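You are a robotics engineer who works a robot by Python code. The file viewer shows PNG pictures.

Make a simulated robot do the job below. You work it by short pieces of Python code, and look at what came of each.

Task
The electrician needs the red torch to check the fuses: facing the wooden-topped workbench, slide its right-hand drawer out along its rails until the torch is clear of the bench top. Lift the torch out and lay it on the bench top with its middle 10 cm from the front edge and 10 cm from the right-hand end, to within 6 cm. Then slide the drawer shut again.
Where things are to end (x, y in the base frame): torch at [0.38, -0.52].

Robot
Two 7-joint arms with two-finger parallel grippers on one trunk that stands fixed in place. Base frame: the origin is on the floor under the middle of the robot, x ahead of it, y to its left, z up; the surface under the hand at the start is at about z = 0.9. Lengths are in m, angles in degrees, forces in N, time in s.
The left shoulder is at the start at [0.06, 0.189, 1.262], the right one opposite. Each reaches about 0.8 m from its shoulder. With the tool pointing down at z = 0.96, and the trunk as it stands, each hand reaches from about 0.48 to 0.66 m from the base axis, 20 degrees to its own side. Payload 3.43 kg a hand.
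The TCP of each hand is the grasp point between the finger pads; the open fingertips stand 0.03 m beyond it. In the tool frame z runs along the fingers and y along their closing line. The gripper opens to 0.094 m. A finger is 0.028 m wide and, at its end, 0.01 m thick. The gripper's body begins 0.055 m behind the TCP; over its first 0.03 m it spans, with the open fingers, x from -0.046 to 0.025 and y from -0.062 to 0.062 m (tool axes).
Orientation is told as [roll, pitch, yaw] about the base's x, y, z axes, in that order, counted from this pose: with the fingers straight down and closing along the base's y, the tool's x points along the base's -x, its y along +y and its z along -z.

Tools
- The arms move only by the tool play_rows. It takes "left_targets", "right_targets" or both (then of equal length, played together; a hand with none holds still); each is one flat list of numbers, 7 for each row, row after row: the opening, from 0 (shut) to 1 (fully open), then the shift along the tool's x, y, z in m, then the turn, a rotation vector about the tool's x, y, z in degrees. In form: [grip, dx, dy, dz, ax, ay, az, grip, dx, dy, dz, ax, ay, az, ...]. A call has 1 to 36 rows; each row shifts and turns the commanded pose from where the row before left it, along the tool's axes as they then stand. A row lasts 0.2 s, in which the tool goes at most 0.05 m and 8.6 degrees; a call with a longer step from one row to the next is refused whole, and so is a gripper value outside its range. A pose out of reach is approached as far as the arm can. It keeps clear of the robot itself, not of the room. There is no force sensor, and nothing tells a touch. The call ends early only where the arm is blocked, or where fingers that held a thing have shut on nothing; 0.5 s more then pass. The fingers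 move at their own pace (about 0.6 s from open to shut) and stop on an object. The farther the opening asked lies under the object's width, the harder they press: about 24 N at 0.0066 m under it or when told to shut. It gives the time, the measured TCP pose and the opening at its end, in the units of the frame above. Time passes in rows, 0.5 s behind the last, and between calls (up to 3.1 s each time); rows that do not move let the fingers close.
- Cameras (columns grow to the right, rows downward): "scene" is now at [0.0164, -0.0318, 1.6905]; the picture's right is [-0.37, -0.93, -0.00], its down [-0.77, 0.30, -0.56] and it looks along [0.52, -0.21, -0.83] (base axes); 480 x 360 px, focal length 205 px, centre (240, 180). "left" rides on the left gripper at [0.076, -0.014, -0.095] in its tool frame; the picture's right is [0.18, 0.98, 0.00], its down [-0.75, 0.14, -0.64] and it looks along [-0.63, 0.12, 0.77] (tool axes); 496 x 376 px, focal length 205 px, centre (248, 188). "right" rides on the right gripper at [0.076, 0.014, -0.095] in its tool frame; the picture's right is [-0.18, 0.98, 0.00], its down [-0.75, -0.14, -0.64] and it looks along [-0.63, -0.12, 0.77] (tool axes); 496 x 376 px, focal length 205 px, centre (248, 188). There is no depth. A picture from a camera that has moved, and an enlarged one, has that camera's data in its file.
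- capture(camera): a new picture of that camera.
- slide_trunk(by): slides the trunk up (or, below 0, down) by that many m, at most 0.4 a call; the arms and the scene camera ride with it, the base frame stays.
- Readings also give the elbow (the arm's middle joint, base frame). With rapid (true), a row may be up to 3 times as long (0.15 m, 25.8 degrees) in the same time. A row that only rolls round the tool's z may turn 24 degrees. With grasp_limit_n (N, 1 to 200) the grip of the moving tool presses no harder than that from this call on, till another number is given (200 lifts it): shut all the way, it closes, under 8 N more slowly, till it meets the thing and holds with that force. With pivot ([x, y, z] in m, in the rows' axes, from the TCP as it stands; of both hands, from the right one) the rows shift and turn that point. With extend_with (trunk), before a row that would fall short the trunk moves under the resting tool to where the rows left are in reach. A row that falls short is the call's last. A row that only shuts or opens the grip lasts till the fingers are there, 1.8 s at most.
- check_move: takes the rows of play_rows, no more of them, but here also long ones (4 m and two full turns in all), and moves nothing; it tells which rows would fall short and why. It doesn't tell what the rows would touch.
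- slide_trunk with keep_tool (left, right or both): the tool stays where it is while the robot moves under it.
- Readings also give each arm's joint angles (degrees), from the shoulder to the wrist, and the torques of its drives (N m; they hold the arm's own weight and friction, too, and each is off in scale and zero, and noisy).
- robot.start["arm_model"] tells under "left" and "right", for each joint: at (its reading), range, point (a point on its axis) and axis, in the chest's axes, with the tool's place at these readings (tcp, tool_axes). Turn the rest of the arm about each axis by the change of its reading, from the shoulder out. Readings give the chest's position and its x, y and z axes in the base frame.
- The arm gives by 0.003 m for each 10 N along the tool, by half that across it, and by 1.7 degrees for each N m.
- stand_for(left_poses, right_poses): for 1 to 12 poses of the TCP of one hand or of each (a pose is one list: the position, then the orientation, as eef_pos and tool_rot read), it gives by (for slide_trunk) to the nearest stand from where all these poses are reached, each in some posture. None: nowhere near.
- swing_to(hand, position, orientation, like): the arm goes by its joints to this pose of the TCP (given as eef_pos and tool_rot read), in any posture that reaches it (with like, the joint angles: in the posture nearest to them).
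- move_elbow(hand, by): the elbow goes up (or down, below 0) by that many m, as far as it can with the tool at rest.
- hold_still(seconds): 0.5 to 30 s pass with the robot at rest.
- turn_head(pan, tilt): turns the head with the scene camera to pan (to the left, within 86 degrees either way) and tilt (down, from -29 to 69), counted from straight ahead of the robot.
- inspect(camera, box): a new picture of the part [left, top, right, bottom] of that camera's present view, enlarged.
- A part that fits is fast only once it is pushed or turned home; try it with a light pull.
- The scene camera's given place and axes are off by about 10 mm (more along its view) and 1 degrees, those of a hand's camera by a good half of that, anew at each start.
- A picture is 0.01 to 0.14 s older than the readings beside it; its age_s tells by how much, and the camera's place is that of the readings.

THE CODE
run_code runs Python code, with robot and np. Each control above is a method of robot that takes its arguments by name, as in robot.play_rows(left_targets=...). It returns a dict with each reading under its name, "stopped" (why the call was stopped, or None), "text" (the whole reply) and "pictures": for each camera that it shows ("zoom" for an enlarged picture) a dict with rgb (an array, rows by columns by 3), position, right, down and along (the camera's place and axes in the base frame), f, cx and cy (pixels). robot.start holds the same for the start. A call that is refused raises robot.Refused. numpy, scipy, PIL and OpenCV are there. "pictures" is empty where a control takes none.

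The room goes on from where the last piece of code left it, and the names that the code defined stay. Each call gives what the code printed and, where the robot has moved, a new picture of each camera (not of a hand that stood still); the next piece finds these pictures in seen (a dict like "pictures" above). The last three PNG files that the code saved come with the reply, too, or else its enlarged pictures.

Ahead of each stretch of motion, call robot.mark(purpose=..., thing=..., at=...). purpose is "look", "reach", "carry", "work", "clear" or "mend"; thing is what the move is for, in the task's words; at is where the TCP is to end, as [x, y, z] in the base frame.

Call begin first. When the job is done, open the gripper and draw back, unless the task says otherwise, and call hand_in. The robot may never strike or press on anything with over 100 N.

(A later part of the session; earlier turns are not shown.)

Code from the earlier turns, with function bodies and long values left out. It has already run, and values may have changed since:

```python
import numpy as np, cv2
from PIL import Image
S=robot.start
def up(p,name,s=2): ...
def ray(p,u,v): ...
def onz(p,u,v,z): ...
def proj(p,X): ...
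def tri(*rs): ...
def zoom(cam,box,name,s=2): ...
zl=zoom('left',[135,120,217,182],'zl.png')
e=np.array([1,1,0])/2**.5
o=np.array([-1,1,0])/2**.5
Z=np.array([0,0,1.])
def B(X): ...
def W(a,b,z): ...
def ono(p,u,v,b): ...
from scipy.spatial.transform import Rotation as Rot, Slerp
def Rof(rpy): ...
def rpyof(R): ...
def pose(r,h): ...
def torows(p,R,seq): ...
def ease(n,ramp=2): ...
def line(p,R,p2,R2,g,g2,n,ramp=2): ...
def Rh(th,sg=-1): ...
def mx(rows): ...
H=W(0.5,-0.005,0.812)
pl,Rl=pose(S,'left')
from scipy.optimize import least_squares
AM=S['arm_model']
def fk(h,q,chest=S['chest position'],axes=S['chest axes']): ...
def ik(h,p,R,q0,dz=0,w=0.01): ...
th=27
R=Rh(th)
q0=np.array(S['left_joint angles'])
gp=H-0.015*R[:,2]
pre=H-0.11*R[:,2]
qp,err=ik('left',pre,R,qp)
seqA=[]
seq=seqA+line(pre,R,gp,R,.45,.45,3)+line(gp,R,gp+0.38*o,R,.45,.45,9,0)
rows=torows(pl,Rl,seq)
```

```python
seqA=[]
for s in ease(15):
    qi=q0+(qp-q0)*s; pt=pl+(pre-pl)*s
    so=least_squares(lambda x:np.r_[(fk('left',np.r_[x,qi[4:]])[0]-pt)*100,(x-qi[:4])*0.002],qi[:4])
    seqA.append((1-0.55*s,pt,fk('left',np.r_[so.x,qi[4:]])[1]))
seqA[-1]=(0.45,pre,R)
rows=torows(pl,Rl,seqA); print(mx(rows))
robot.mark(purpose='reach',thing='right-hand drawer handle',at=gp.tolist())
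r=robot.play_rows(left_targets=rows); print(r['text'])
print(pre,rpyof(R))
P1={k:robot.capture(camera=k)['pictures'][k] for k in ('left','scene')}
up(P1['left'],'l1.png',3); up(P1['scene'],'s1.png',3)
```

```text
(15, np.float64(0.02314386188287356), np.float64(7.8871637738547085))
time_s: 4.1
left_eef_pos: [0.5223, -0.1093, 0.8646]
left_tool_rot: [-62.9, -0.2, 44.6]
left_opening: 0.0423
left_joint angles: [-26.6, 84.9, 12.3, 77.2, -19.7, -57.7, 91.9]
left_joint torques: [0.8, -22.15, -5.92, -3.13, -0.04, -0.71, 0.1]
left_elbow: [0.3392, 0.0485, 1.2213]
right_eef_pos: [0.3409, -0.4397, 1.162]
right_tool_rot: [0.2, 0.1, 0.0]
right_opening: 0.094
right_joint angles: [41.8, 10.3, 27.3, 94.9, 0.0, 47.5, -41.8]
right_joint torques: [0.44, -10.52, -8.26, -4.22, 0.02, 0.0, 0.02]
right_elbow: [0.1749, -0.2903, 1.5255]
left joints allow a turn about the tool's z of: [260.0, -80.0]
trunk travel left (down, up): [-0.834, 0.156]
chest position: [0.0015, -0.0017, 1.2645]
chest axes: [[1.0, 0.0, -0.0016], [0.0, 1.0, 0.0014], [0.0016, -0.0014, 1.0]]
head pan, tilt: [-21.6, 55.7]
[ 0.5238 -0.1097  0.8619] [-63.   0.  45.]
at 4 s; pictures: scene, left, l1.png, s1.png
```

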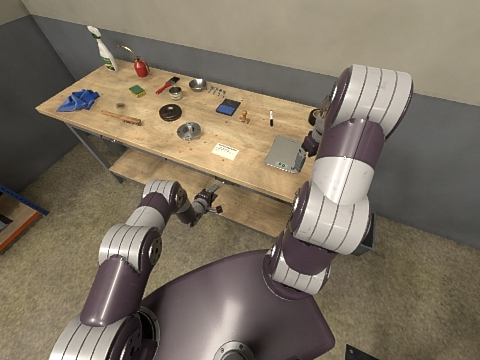

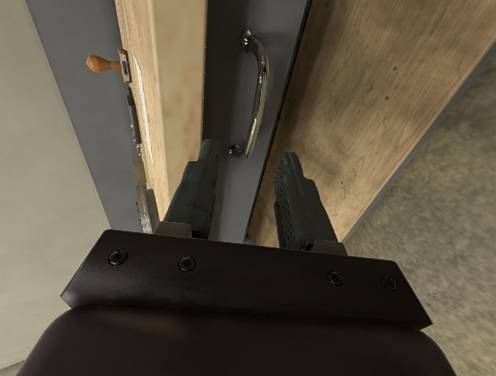

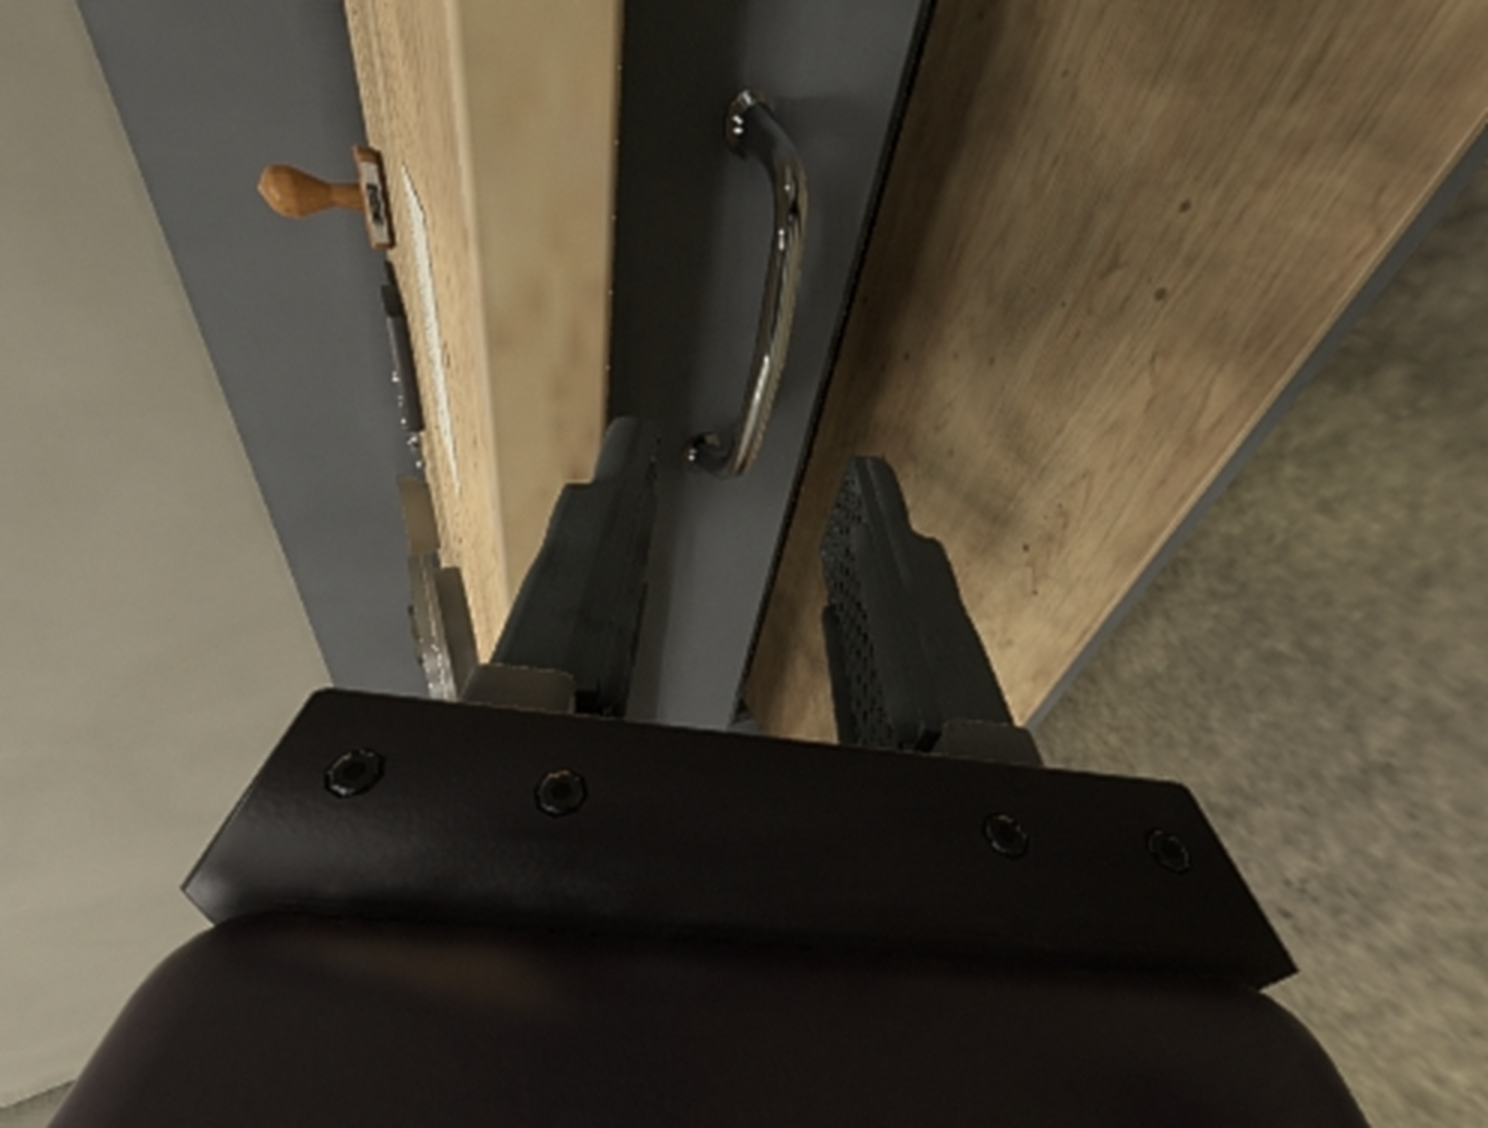

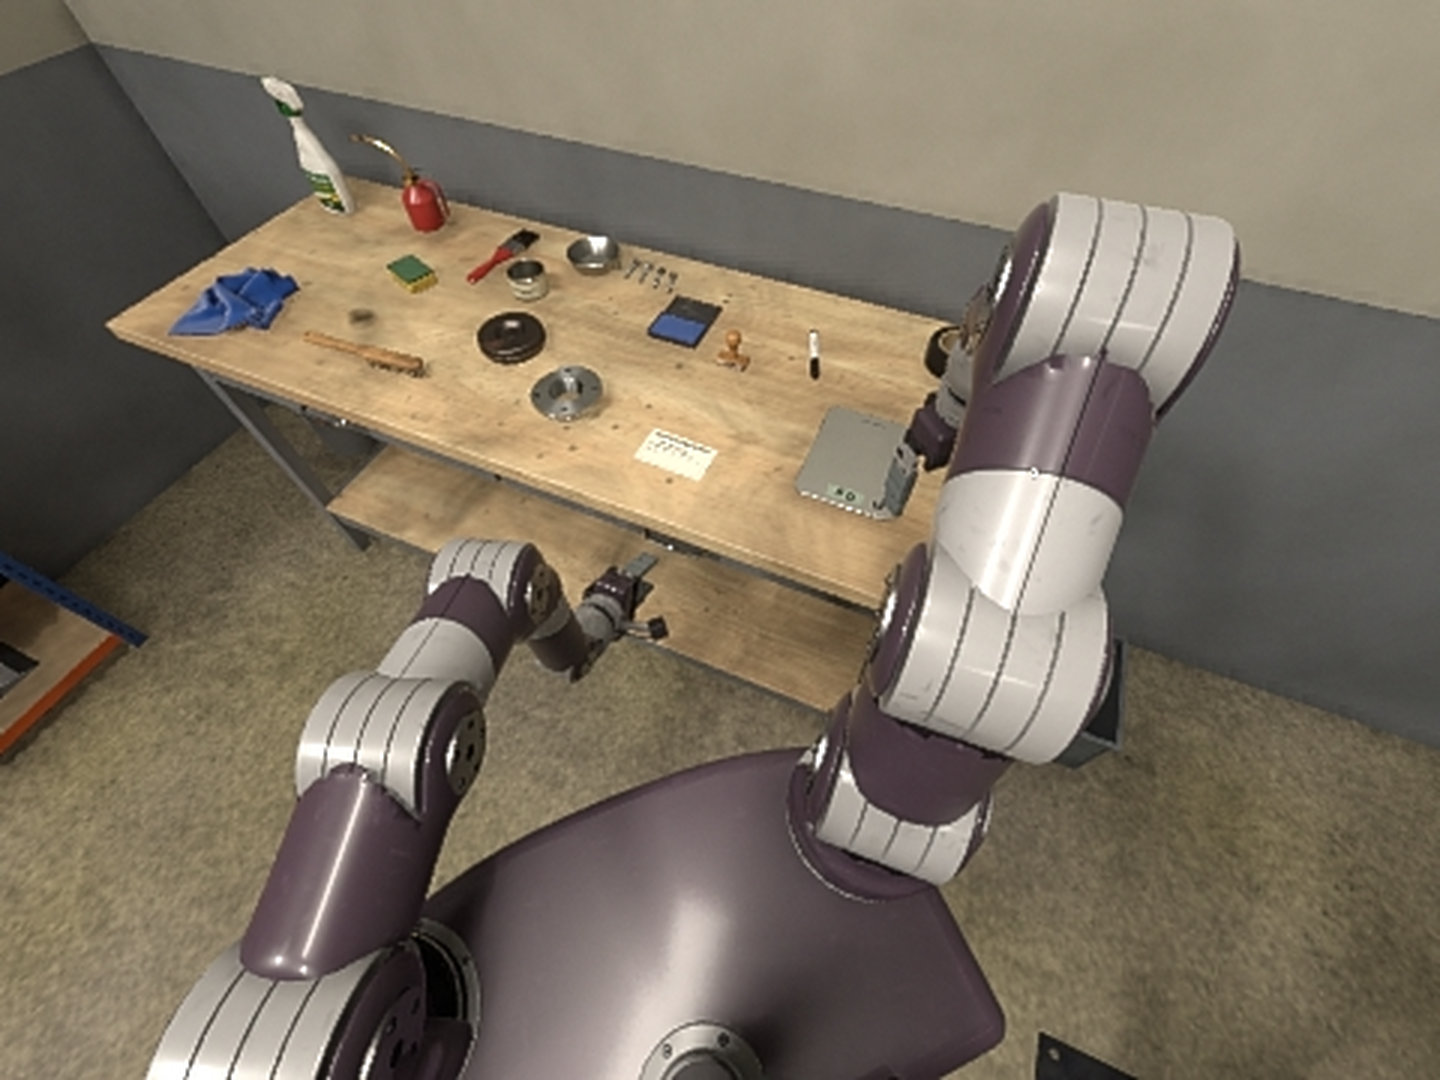

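```python
zl1=zoom('left',[160,20,358,170],'zl1.png')
zs1=zoom('scene',[185,160,265,220],'zs1.png')
L1=P1['left']
print(B(L1['position']))
def cross2(r1,r2):
    # intersect in the (b,z) section
    (o1,d1),(o2,d2)=r1,r2
    f=lambda v:np.array([v@o,v[2]])
    t=np.linalg.solve(np.column_stack([f(d1),-f(d2)]),f(o2-o1))
    return B(o1+t[0]*d1),B(o2+t[1]*d2)
print('top',cross2(ray(zl,50,137.5),ray(L1,475/3,250/3)))
print('under',cross2(ray(zl,75,65),ray(L1,613/3,250/3)))
print('dbot',cross2(ray(zl,130,40),ray(L1,862/3,250/3)))
print('bar',cross2(ray(zl,300,186),ray(L1,776/3,325/3)))
X,er=tri(ray(zl,762/2,580/2),ray(L1,738/3,458/3));print('farcorner',B(X),er)
```

```text
[0.4237 0.1735 0.9193]
top (array([ 0.4225, -0.0038,  0.8951]), array([ 0.4734, -0.0038,  0.8951]))
under (array([ 0.4148, -0.0026,  0.8601]), array([ 0.471 , -0.0026,  0.8601]))
dbot (array([ 0.4319, -0.0666,  0.7239]), array([ 0.4814, -0.0666,  0.7239]))
bar (array([ 0.5038, -0.0151,  0.7947]), array([ 0.4957, -0.0151,  0.7947]))
farcorner [ 0.5588 -0.0254  0.7923] [0.0012758322693899452, 0.0012758322693898932]
at 4 s; pictures: zl1.png, zs1.png
```

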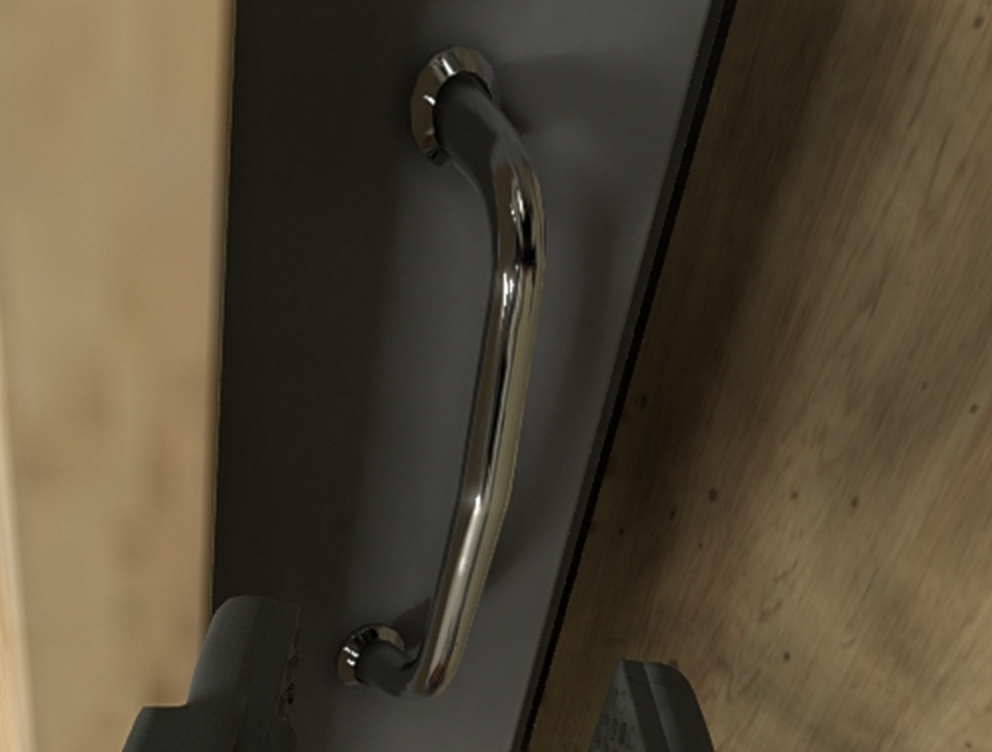

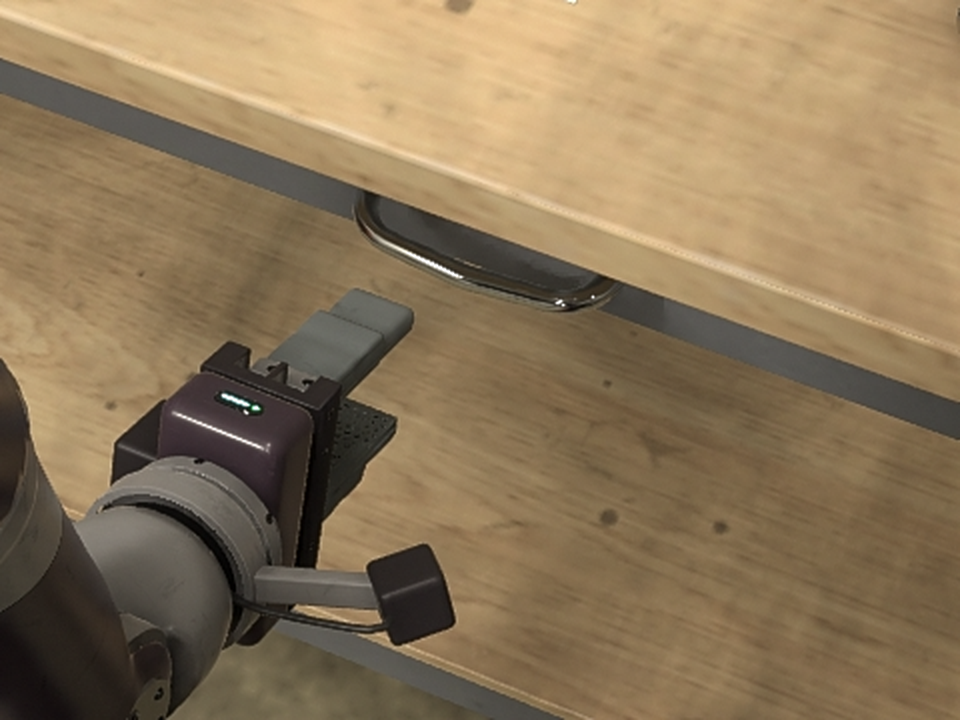

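```python
pl1,Rl1=pose(r,'left')
def overlay(p,pts,name,s=3):
    im=cv2.resize(p['rgb'],None,fx=s,fy=s,interpolation=cv2.INTER_CUBIC)
    for X in pts:
        u,v=proj(p,X)*s
        cv2.circle(im,(int(round(u)),int(round(v))),4,(0,255,0),-1)
    Image.fromarray(im).save(name)
zf=zoom('left',[150,110,348,260],'zf.png')
overlay(zf,[pl1+Rl1@np.array([sx*.014,sy*.02115,z]) for sx in(-1,1) for sy in(-1,1) for z in (0.03,0)],'zf.png',2)
for u,v in [(452,103),(370,657)]: print('foot',B(onz(zl1,u/2,v/2,0.795)))
for u,v in [(522,240),(508,290),(478,505),(432,680)]: print('bar',B(onz(zl1,u/2,v/2,0.795)))
```

```text
foot [ 0.4415 -0.0568  0.795 ]
foot [ 0.572  -0.0544  0.795 ]
bar [ 0.4581 -0.02    0.795 ]
bar [ 0.4674 -0.0214  0.795 ]
bar [ 0.5099 -0.0158  0.795 ]
bar [ 0.5582 -0.0199  0.795 ]
at 4 s; pictures: zf.png
```

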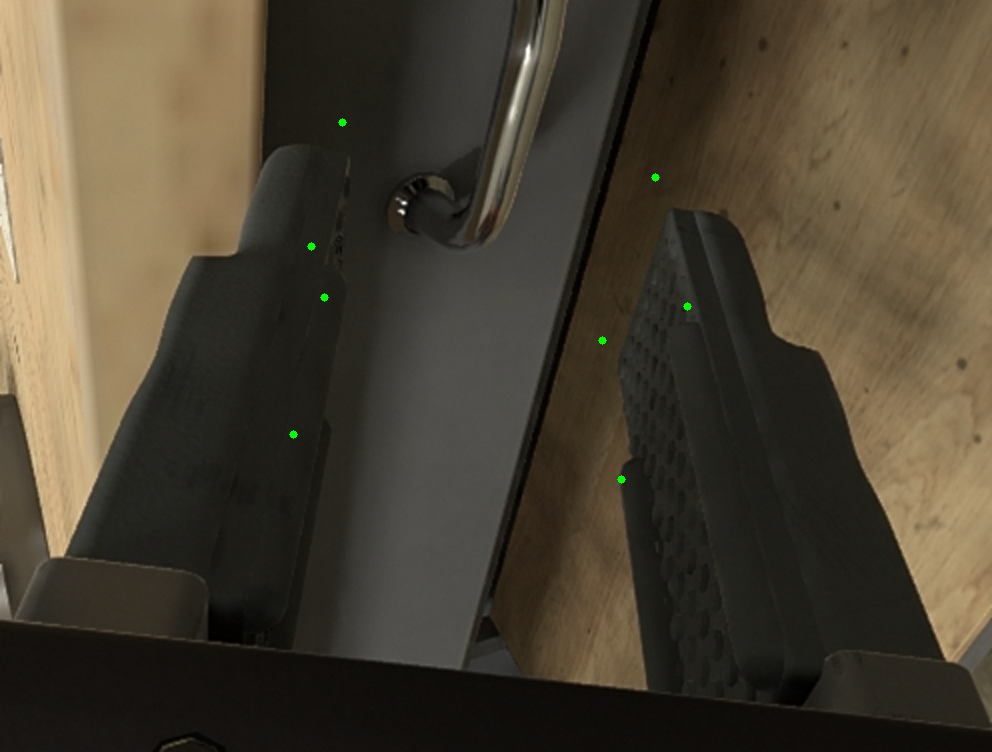

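```python
H=W(0.504,-0.015,0.797); R=Rh(27); gp=H-0.012*R[:,2]
d=R.T@(gp-pl1); print(d)
seq=[]
for s in ease(6):
    k=min(1,s*1.8)
    seq.append((0.45-0.07*k,pl1+R@np.array([d[0]*k,d[1]*k,d[2]*s]),R))
rows=torows(pl1,Rl1,seq); print(mx(rows))
robot.mark(purpose='reach',thing='right-hand drawer handle',at=gp.tolist())
r=robot.play_rows(left_targets=rows); print(r['text']); print(gp)
P2={k:robot.capture(camera=k)['pictures'][k] for k in ('left','scene')}
zl2=zoom('left',[100,20,400,248],'zl2.png')
zs2=zoom('scene',[185,160,265,220],'zs2.png')
```

```text
[-0.0048  0.0106  0.1161]
(6, np.float64(0.029493269696054005), np.float64(0.45810496660437355))
time_s: 5.5
left_eef_pos: [0.5817, -0.16, 0.8126]
left_tool_rot: [-62.8, 0.4, 45.1]
left_opening: 0.0358
left_joint angles: [-29.2, 110.3, -2.1, 43.2, -24.4, -36.1, 103.2]
left_joint torques: [0.02, -23.73, -7.48, -6.04, 0.11, -0.72, 0.07]
left_elbow: [0.3118, 0.0507, 1.1262]
left hand out of reach, approached as far as the arm can: row 5 (row 5: the arm would meet the robot's body; short by 0.012 m and 0.0 degrees)
right_eef_pos: [0.3406, -0.4396, 1.1621]
right_tool_rot: [0.2, 0.1, 0.0]
right_opening: 0.094
right_joint angles: [41.8, 10.2, 27.3, 95.0, 0.0, 47.5, -41.8]
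right_joint torques: [0.29, -10.02, -8.33, -4.48, 0.01, 0.05, 0.04]
right_elbow: [0.1745, -0.2898, 1.5292]
left joints allow a turn about the tool's z of: [290.0, -10.0]
trunk travel left (down, up): [-0.834, 0.156]
chest position: [0.0014, -0.0018, 1.2645]
chest axes: [[1.0, 0.0, -0.0016], [0.0, 1.0, 0.0014], [0.0016, -0.0014, 1.0]]
head pan, tilt: [-21.6, 55.7]
[ 0.5954 -0.1757  0.8024]
at 6 s; pictures: scene, left, zl2.png, zs2.png
```

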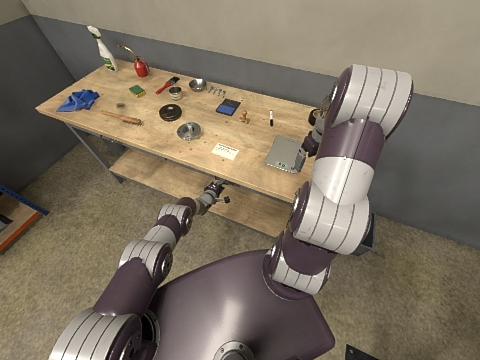

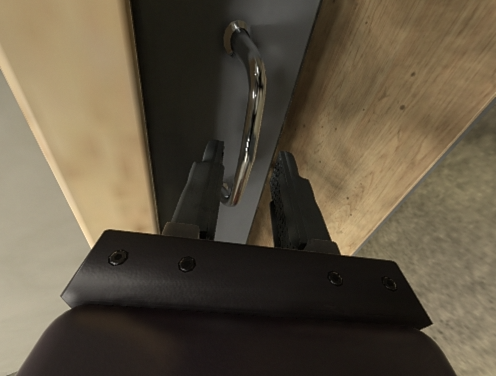

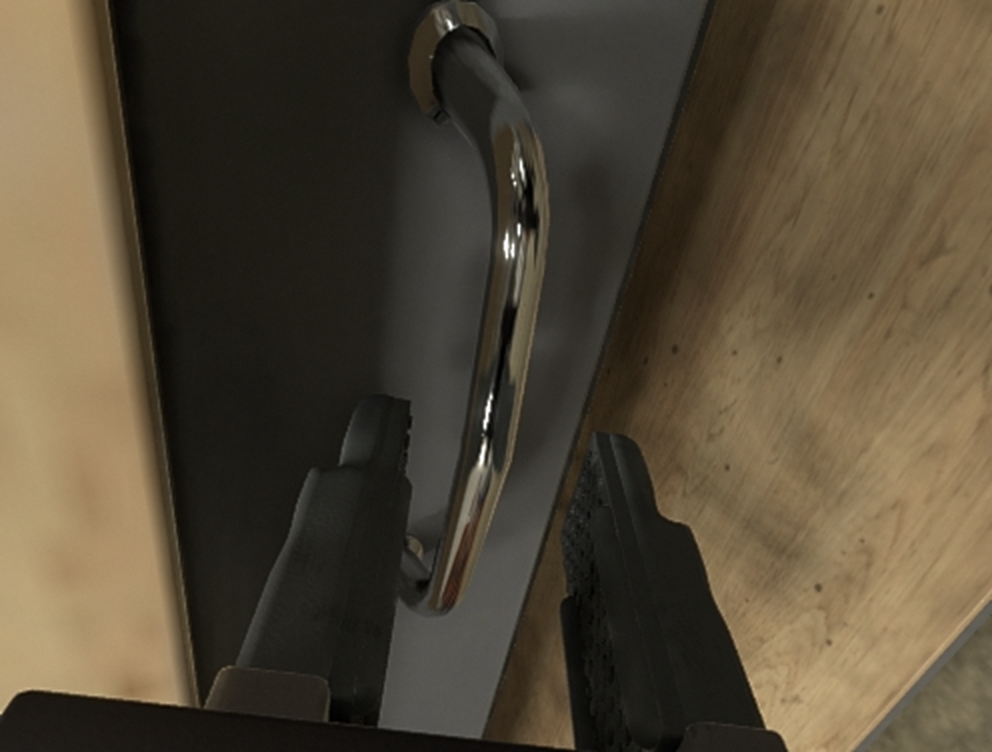

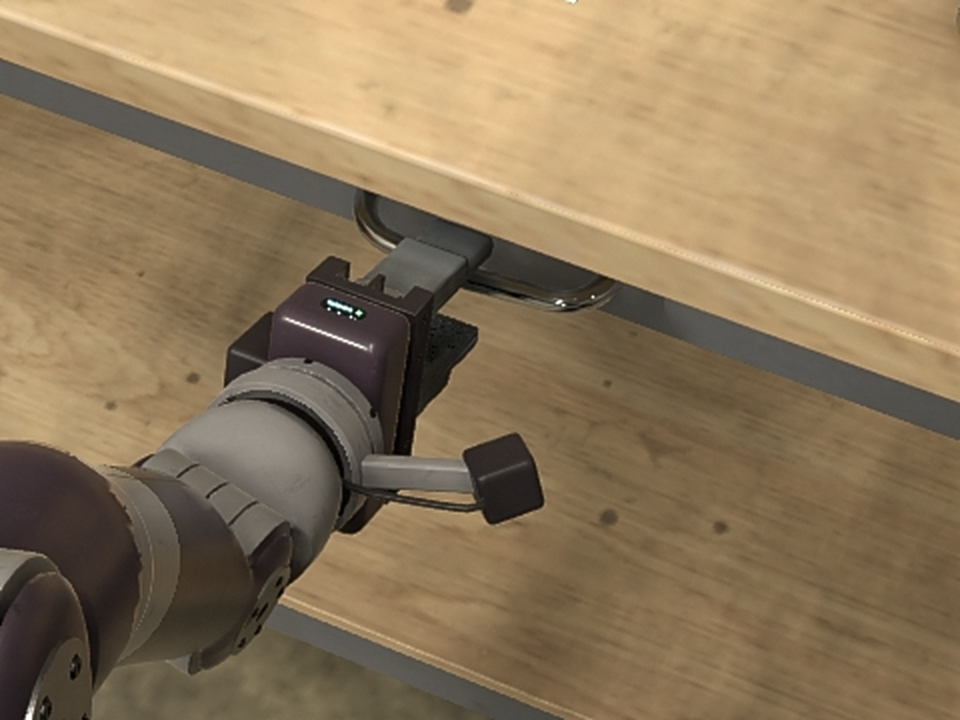

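```python
print('bar',cross2(ray(zl,300,186),ray(zl2,485/2,465/2)))
X,er=tri(ray(zl1,452/2,103/2),ray(zl2,452/2,60/2));print('foot',B(X),er)
pl2,Rl2=pose(r,'left')
robot.mark(purpose='reach',thing='right-hand drawer handle',at=gp.tolist())
r=robot.slide_trunk(by=-0.06,keep_tool='left'); print(r['text'])
pl3,Rl3=pose(r,'left')
seq=line(pl3,Rl3,gp,R,.38,.38,2)+line(gp,R,gp+0.38*o,R,.38,.38,10,0)
print(robot.check_move(left_targets=torows(pl3,Rl3,seq))['text'])
```

```text
bar (array([ 0.5036, -0.0146,  0.7956]), array([ 0.5094, -0.0146,  0.7956]))
foot [ 0.4392 -0.0344  0.8071] [0.0005220659362651957, 0.0005220659362651234]
time_s: 7.2
left_eef_pos: [0.5819, -0.1621, 0.8125]
left_tool_rot: [-63.0, 0.2, 45.2]
left_opening: 0.0358
left_joint angles: [-29.2, 96.3, -2.2, 63.5, -21.3, -41.7, 99.3]
left_joint torques: [0.62, -24.74, -7.45, -5.45, 0.11, -0.8, 0.07]
left_elbow: [0.3336, 0.0345, 1.1461]
right_eef_pos: [0.3416, -0.4399, 1.1032]
right_tool_rot: [0.2, 0.1, 0.0]
right_opening: 0.094
right_joint angles: [41.8, 10.0, 28.1, 94.5, 0.0, 47.5, -41.8]
right_joint torques: [0.29, -10.25, -8.29, -4.12, 0.02, 0.07, 0.04]
right_elbow: [0.1755, -0.2903, 1.4666]
trunk travel left (down, up): [-0.774, 0.216]
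chest position: [0.0015, -0.0015, 1.2064]
chest axes: [[1.0, 0.0, -0.0017], [0.0, 1.0, 0.0014], [0.0017, -0.0014, 1.0]]
head pan, tilt: [-21.6, 55.7]
every row is in reach
at 7 s; pictures: scene, right
```

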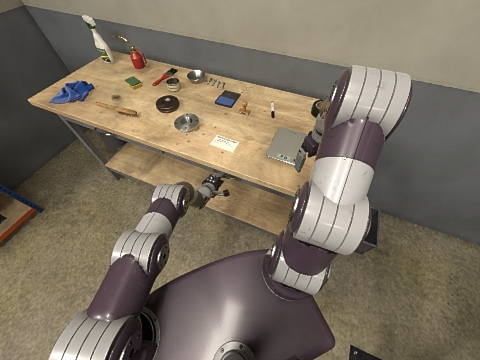

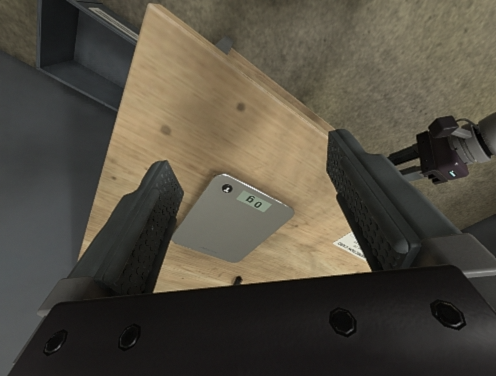

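```python
print(R.T@(gp-pl3))
seq=line(pl3,Rl3,gp,R,.38,.38,2)+[(0.38,gp,R),(0,gp,R)]
r=robot.play_rows(left_targets=torows(pl3,Rl3,seq)); print(r['text']); print(gp)
zl3=zoom('left',[100,40,400,268],'zl3.png')
zr3=zoom('right',[370,100,496,196],'zr3.png')
```

```text
[0.     0.0003 0.0216]
time_s: 8.6
left_eef_pos: [0.5967, -0.1751, 0.8029]
left_tool_rot: [-63.3, -0.3, 44.9]
left_opening: 0.0116
left_joint angles: [-29.8, 102.6, -5.4, 54.2, -23.2, -36.3, 101.9]
left_joint torques: [1.24, -21.46, -6.33, -3.77, 0.24, -0.33, 0.47]
left_elbow: [0.3273, 0.0355, 1.118]
right_eef_pos: [0.3411, -0.4395, 1.1031]
right_tool_rot: [0.2, 0.1, 0.0]
right_opening: 0.094
right_joint angles: [41.7, 10.0, 27.9, 94.7, 0.0, 47.4, -41.7]
right_joint torques: [0.13, -10.11, -8.39, -4.36, 0.01, 0.02, 0.06]
right_elbow: [0.172, -0.2898, 1.4692]
left joints allow a turn about the tool's z of: [290.0, -70.0]
trunk travel left (down, up): [-0.778, 0.212]
chest position: [0.0013, -0.0017, 1.206]
chest axes: [[1.0, -0.0001, -0.0014], [0.0001, 1.0, 0.0016], [0.0014, -0.0016, 1.0]]
head pan, tilt: [-21.6, 55.7]
[ 0.5954 -0.1757  0.8024]
at 9 s; pictures: scene, left, zl3.png, zr3.png
```

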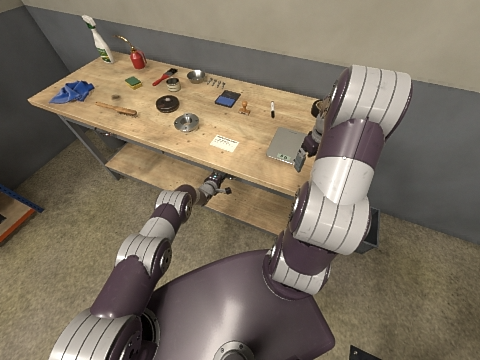

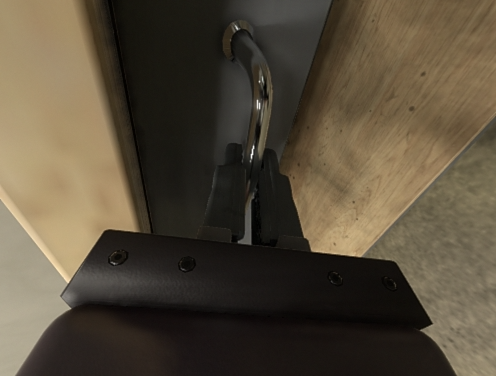

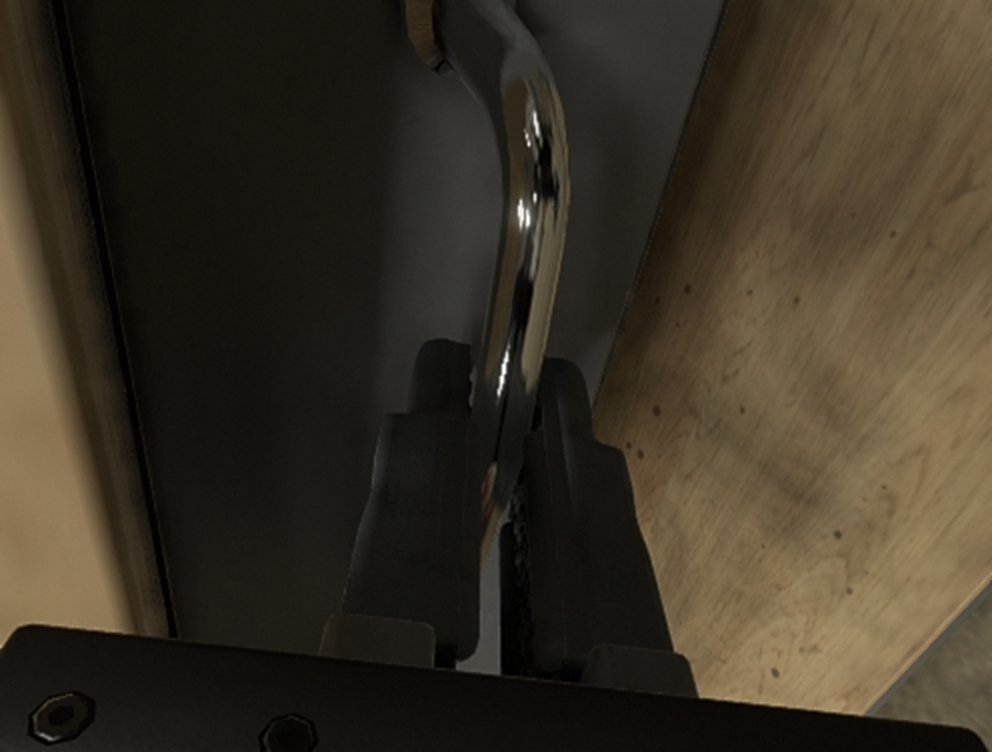

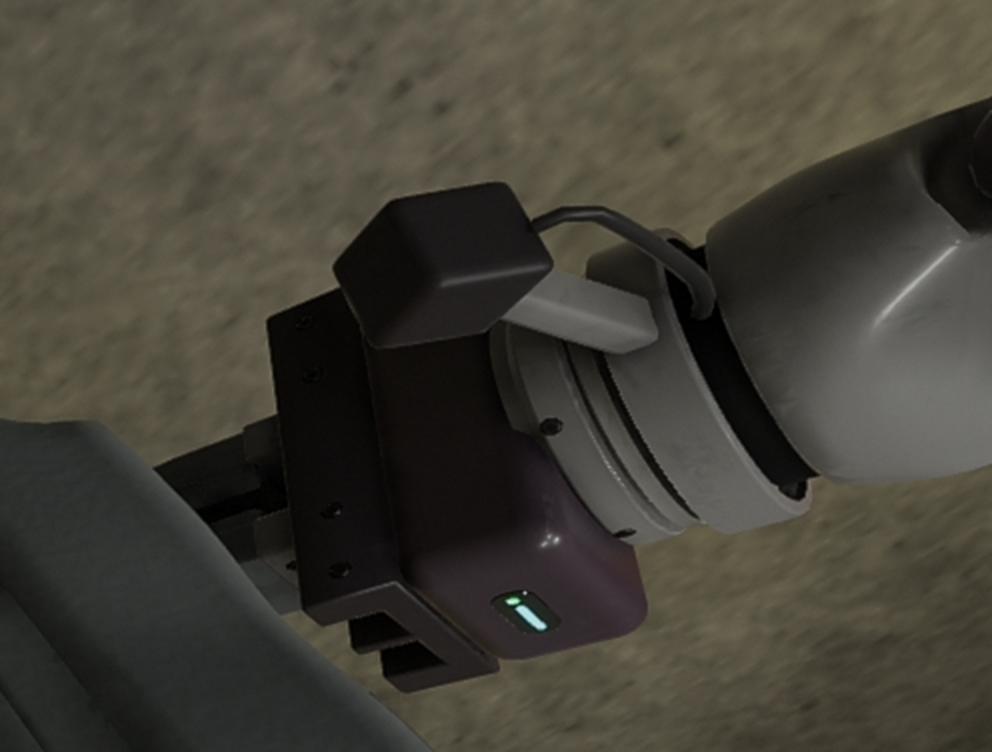

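```python
g1=gp+0.24*o
rows=torows(gp,R,line(gp,R,g1,R,0,0,16,4)); print(mx(rows))
robot.mark(purpose='work',thing='right-hand drawer',at=g1.tolist())
r=robot.play_rows(left_targets=rows); print(r['text']); print(g1)
P3={k:robot.capture(camera=k)['pictures'][k] for k in ('left','scene','right')}
up(P3['scene'],'s3.png',3); up(P3['right'],'r3.png',3)
```

```text
(16, np.float64(0.02000000000000005), np.float64(5.133325244253371e-15))
time_s: 12.1
left_eef_pos: [0.43, -0.0083, 0.8048]
left_tool_rot: [-63.8, -0.7, 44.7]
left_opening: 0.0115
left_joint angles: [-15.3, 81.9, 20.3, 97.6, -26.7, -81.4, 79.5]
left_joint torques: [2.43, -9.99, -1.0, 5.25, -0.28, 0.68, 0.6]
left_elbow: [0.3545, 0.1069, 1.1615]
right_eef_pos: [0.342, -0.4404, 1.1016]
right_tool_rot: [0.2, 0.1, 0.0]
right_opening: 0.094
right_joint angles: [41.8, 10.1, 27.9, 94.7, 0.0, 47.4, -41.8]
right_joint torques: [0.2, -10.39, -8.38, -4.32, 0.01, 0.01, 0.05]
right_elbow: [0.1763, -0.2871, 1.4676]
left joints allow a turn about the tool's z of: [250.0, -90.0]
trunk travel left (down, up): [-0.778, 0.212]
chest position: [0.0015, -0.0017, 1.206]
chest axes: [[1.0, -0.0001, -0.0017], [0.0001, 1.0, 0.0016], [0.0017, -0.0016, 1.0]]
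head pan, tilt: [-21.6, 55.7]
[ 0.4257 -0.006   0.8024]
at 12 s; pictures: scene, left, s3.png, r3.png
```

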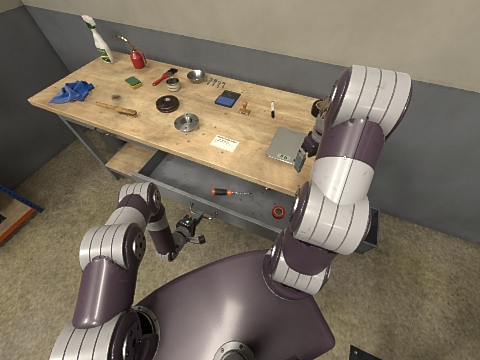

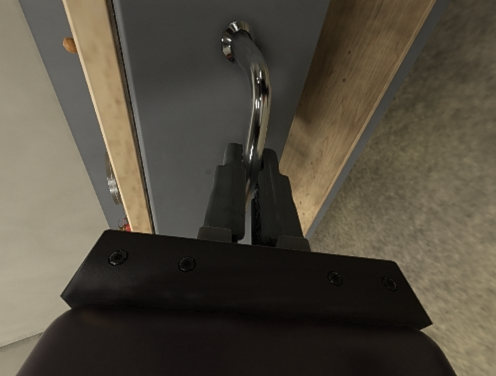

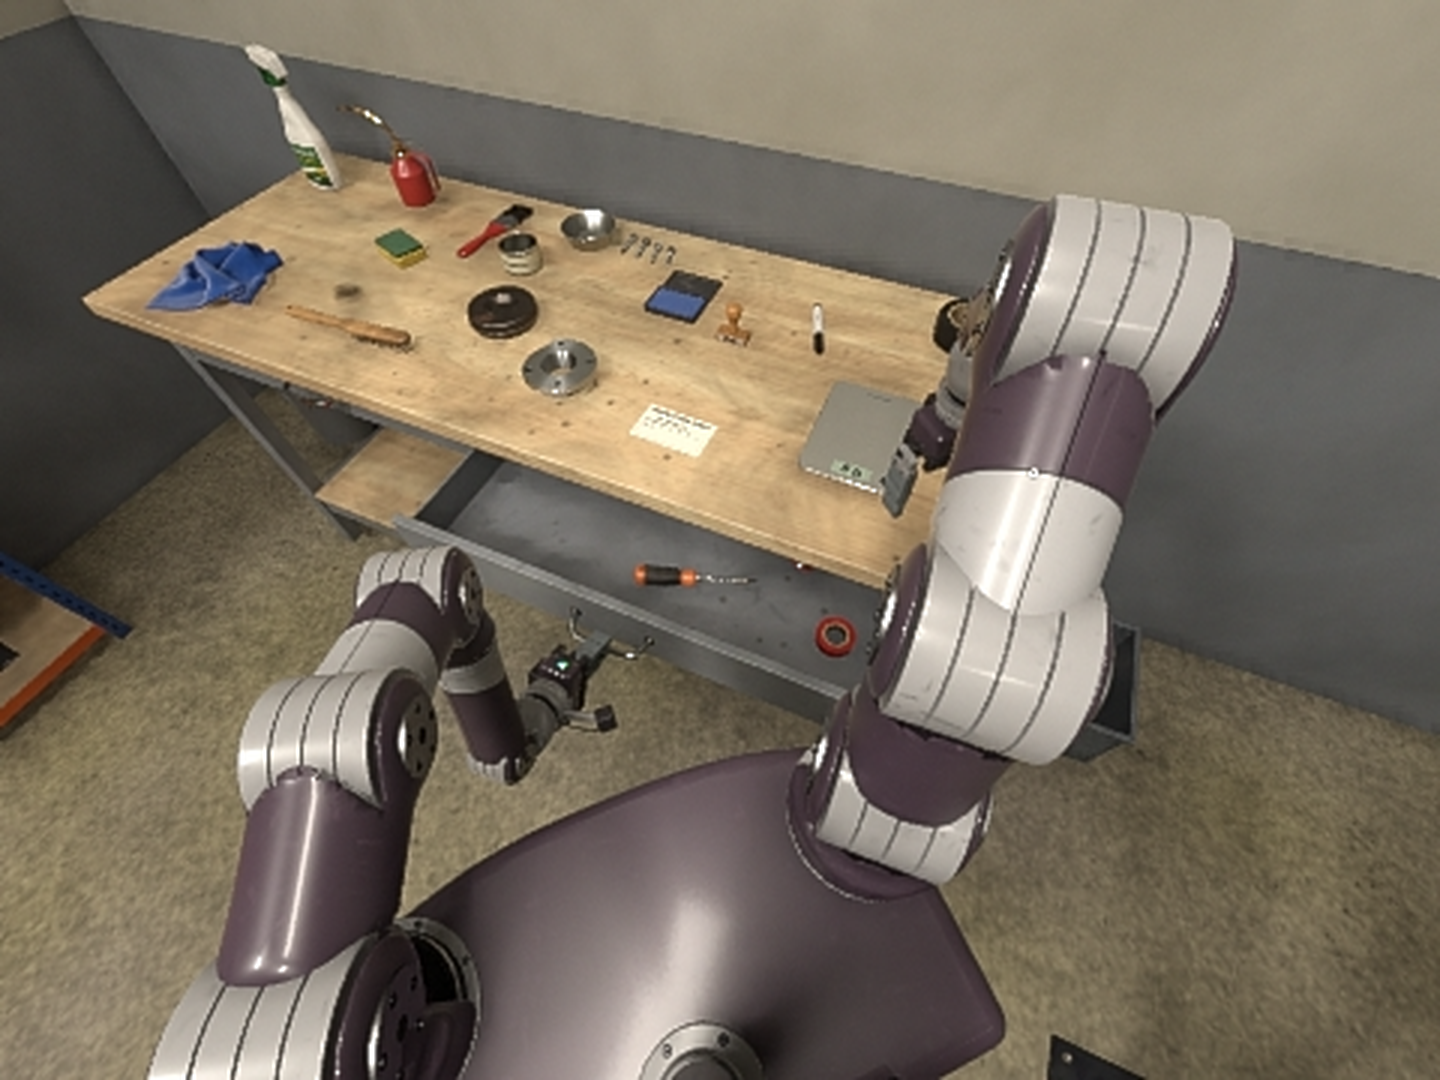

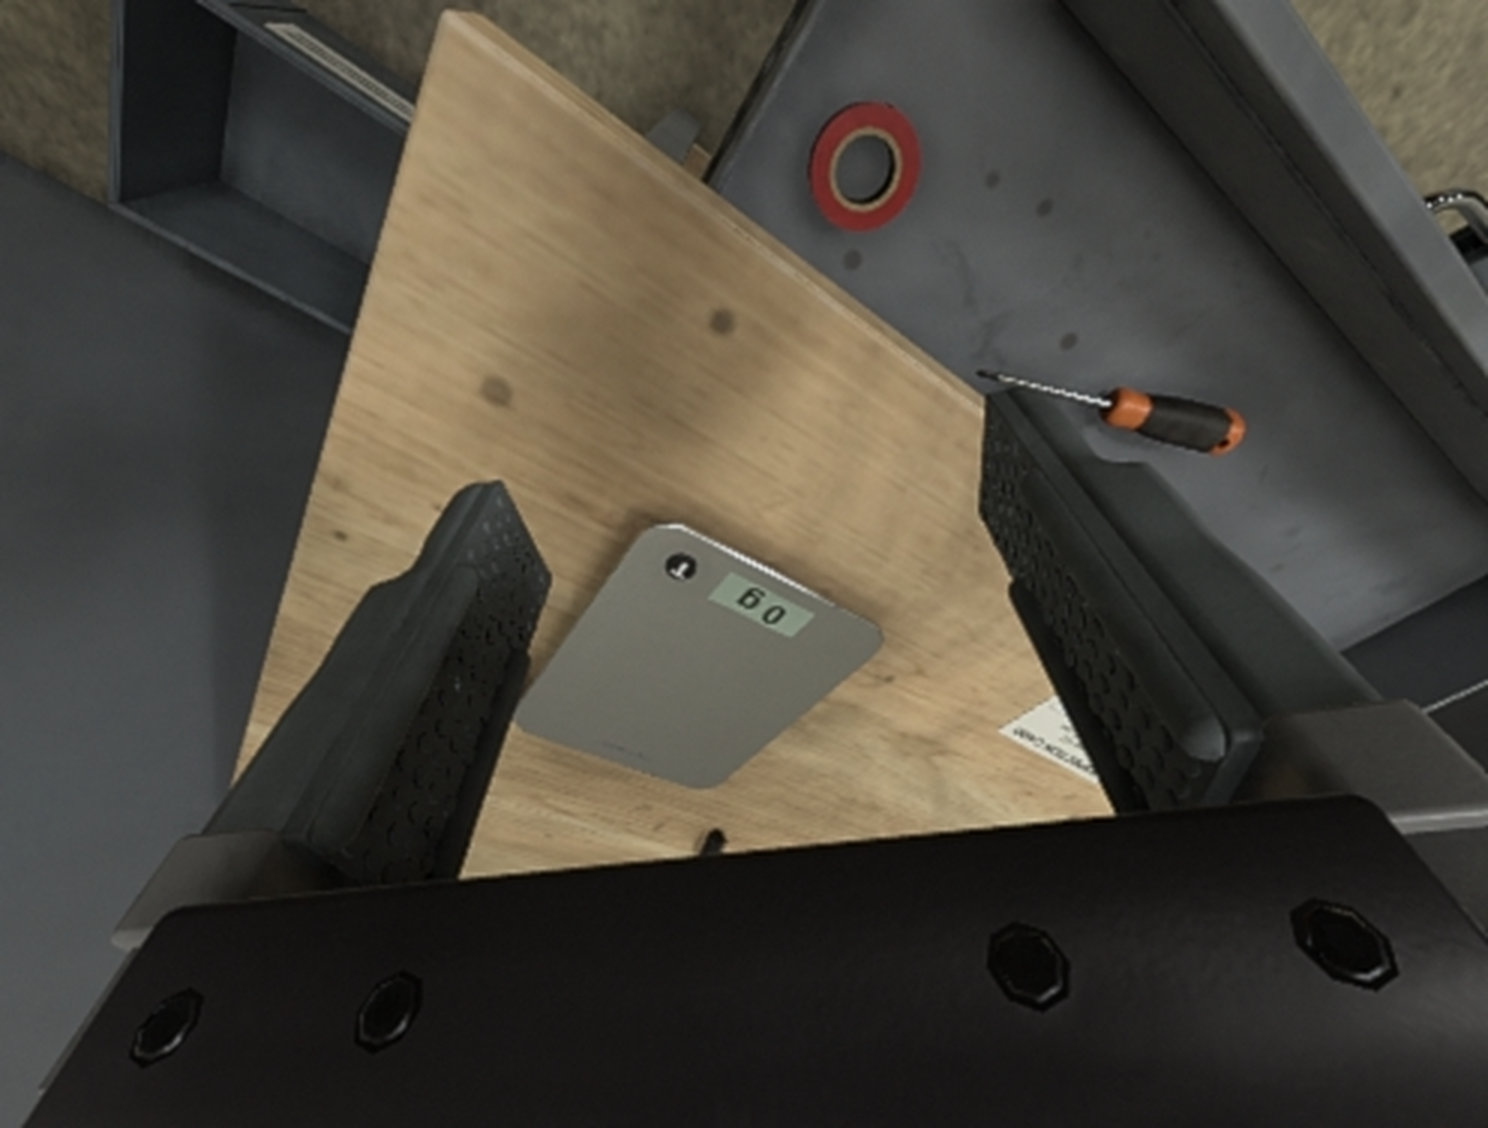

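```python
zs4=zoom('scene',[230,160,310,220],'zs4.png')
X,er=tri(ray(P3['scene'],836/3,634/3),ray(P3['right'],866/3,166/3));print('tape',B(X),er)
X,er=tri(ray(P3['scene'],755/3,580/3),ray(P3['right'],978/3,374/3));print('sd tip',B(X),er)
print('torch',B(onz(P3['scene'],803/3,567/3,0.755)))
print('chest corner',onz(P3['scene'],1003/3,1020/3,1.1),onz(P3['scene'],935/3,885/3,1.1),onz(P3['scene'],620/3,795/3,1.08))
print('plate',onz(P3['scene'],1053/3,1037/3,0.02))
pr,Rr=pose(r,'right')
import re
def Rback(th):
    t=np.radians(th); z=o*np.cos(t)-Z*np.sin(t); y=e; return np.column_stack([np.cross(y,z),y,z])
for a in (0.12,0.2,0.28):
    Rb=Rback(30)
    seq=[(0,W(a,0.1,0.85),Rr),(0,W(a,0.24,0.85),Rb)]+[(0,W(a,0.24+0.02*i,0.85),Rb) for i in range(1,14)]
    print(a,robot.check_move(right_targets=torows(pr,Rr,seq))['text'])
```

```text
tape [0.1921 0.0488 0.7477] [0.005360603331202676, 0.005360603331202718]
sd tip [ 0.3533 -0.0029  0.7336] [0.0002354640999549376, 0.00023546409995507786]
torch [ 0.2847 -0.0461  0.755 ]
chest corner [-0.0876 -0.1992  1.1   ] [-0.0008 -0.2004  1.1   ] [0.1546 0.0056 1.08  ]
plate [-0.3593 -0.6152  0.02  ]
0.12 right hand would fall short: row 15 (row 15: the arm would meet the robot's body; short by 0.007 m and 0.0 degrees; no clear posture reaches the last pose from here; it does with the tool turned by [-5.0, 5.0, 13.0] degrees about the base axes; with extend_with the robot looks for a place from which the rows are in reach)
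0.2 every row is in reach
0.28 right hand would fall short: row 2, 15 (row 2: joint 3, 6 at its end (1 is at the shoulder); short by 0.003 m and 3.0 degrees; another posture of the arm reaches the last pose; with extend_with the robot looks for a place from which the rows are in reach)
at 12 s; pictures: scene, zs4.png
```

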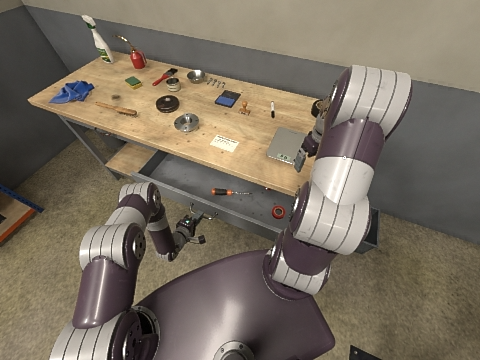

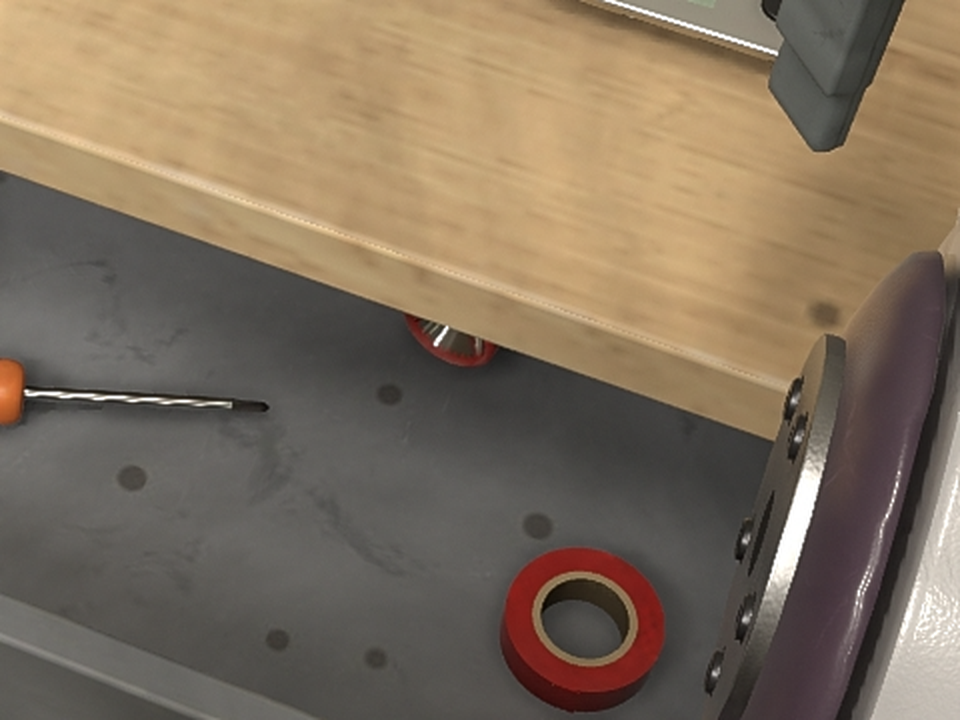

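```python
seq=[(0,g1+0.02*i*o,R) for i in range(1,15)]
print(robot.check_move(left_targets=torows(g1,R,seq))['text'])
for th2 in (40,50):
    seq=[]
    for i in range(1,15):
        Ri=Rh(27+(th2-27)*min(1,i/10)); seq.append((0,H+(0.24+0.02*i)*o-0.012*Ri[:,2],Ri))
    print(th2,robot.check_move(left_targets=torows(g1,R,seq))['text'])
for z in (0.88,0.74):
  for a in (0.10,0.16,0.24,0.32):
    Rb=Rback(35 if z>0.8 else 55)
    seq=[(0,W(a,0.1,0.85),Rr),(0,W(a,0.30,z),Rb)]+[(0,W(a,0.30+0.02*i,z),Rb) for i in range(1,11)]
    print(z,a,robot.check_move(right_targets=torows(pr,Rr,seq))['text'][:150])
```

```text
every row is in reach
40 every row is in reach
50 every row is in reach
0.88 0.1 right hand would fall short: row 4, 5, 6, 7, 8, 9, 10, 11, 12 (row 4: the arm would meet the robot's body; short by 0.004 m and 0.0 degrees; no clear 
0.88 0.16 right hand would fall short: row 3, 4, 5, 6, 7, 8, 9, 10, 11, 12 (row 3: the arm would meet the robot's body; short by 0.02 m and 0.0 degrees; the las
0.88 0.24 right hand would fall short: row 7, 8, 9, 10, 11, 12 (row 7: the arm would meet the robot's body; short by 0.019 m and 0.0 degrees; the last pose is i
0.88 0.32 right hand would fall short: row 11, 12 (row 11: the arm would meet the robot's body; short by 0.019 m and 0.0 degrees; the last pose is in reach with
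0.74 0.1 right hand would fall short: row 12 (row 12: joint 1 at its end (1 is at the shoulder); short by 0.021 m and 0.0 degrees; no clear posture reaches the
0.74 0.16 right hand would fall short: row 11, 12 (row 11: the arm would meet the robot's body; short by 0.015 m and 0.0 degrees; another posture of the arm rea
0.74 0.24 right hand would fall short: row 11, 12 (row 11: the arm would meet the robot's body; short by 0.015 m and 0.0 degrees; the last pose is in reach with
0.74 0.32 every row is in reach
at 12 s; pictures: scene
```

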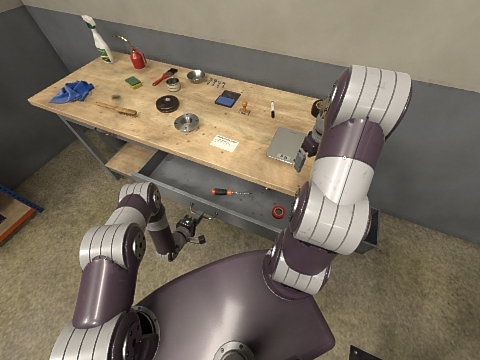

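```python
g2=g1+0.18*o
rows=torows(g1,R,line(g1,R,g2,R,0,0,13,4)); print(mx(rows))
robot.mark(purpose='work',thing='right-hand drawer',at=g2.tolist())
r=robot.play_rows(left_targets=rows); print(r['text']); print(g2)
P4={k:robot.capture(camera=k)['pictures'][k] for k in ('left','scene','right')}
up(P4['scene'],'s4.png',3); up(P4['right'],'r4.png',3)
zs5=zoom('scene',[220,175,300,235],'zs5.png')
```

```text
(13, np.float64(0.02000000000000001), np.float64(5.133325244253371e-15))
time_s: 15.0
left_eef_pos: [0.3008, 0.1211, 0.8033]
left_tool_rot: [-63.7, -0.6, 44.5]
left_opening: 0.0116
left_joint angles: [29.7, 86.1, 29.7, 107.3, -61.4, -80.6, 47.4]
left_joint torques: [1.03, -7.43, -0.44, 4.81, 0.6, 1.05, 0.7]
left_elbow: [0.3104, 0.3318, 1.1164]
right_eef_pos: [0.3412, -0.4403, 1.1018]
right_tool_rot: [0.2, 0.1, 0.0]
right_opening: 0.094
right_joint angles: [41.8, 10.7, 26.9, 95.2, 0.0, 47.3, -41.8]
right_joint torques: [0.18, -10.84, -8.17, -4.17, -0.02, -0.08, 0.06]
right_elbow: [0.1758, -0.291, 1.4683]
left joints allow a turn about the tool's z of: [230.0, -120.0]
trunk travel left (down, up): [-0.778, 0.212]
chest position: [0.0021, -0.0016, 1.2052]
chest axes: [[1.0, 0.0, -0.0012], [0.0, 1.0, 0.0007], [0.0012, -0.0007, 1.0]]
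head pan, tilt: [-21.6, 55.7]
[0.2984 0.1213 0.8024]
at 15 s; pictures: scene, left, s4.png, r4.png, zs5.png
```

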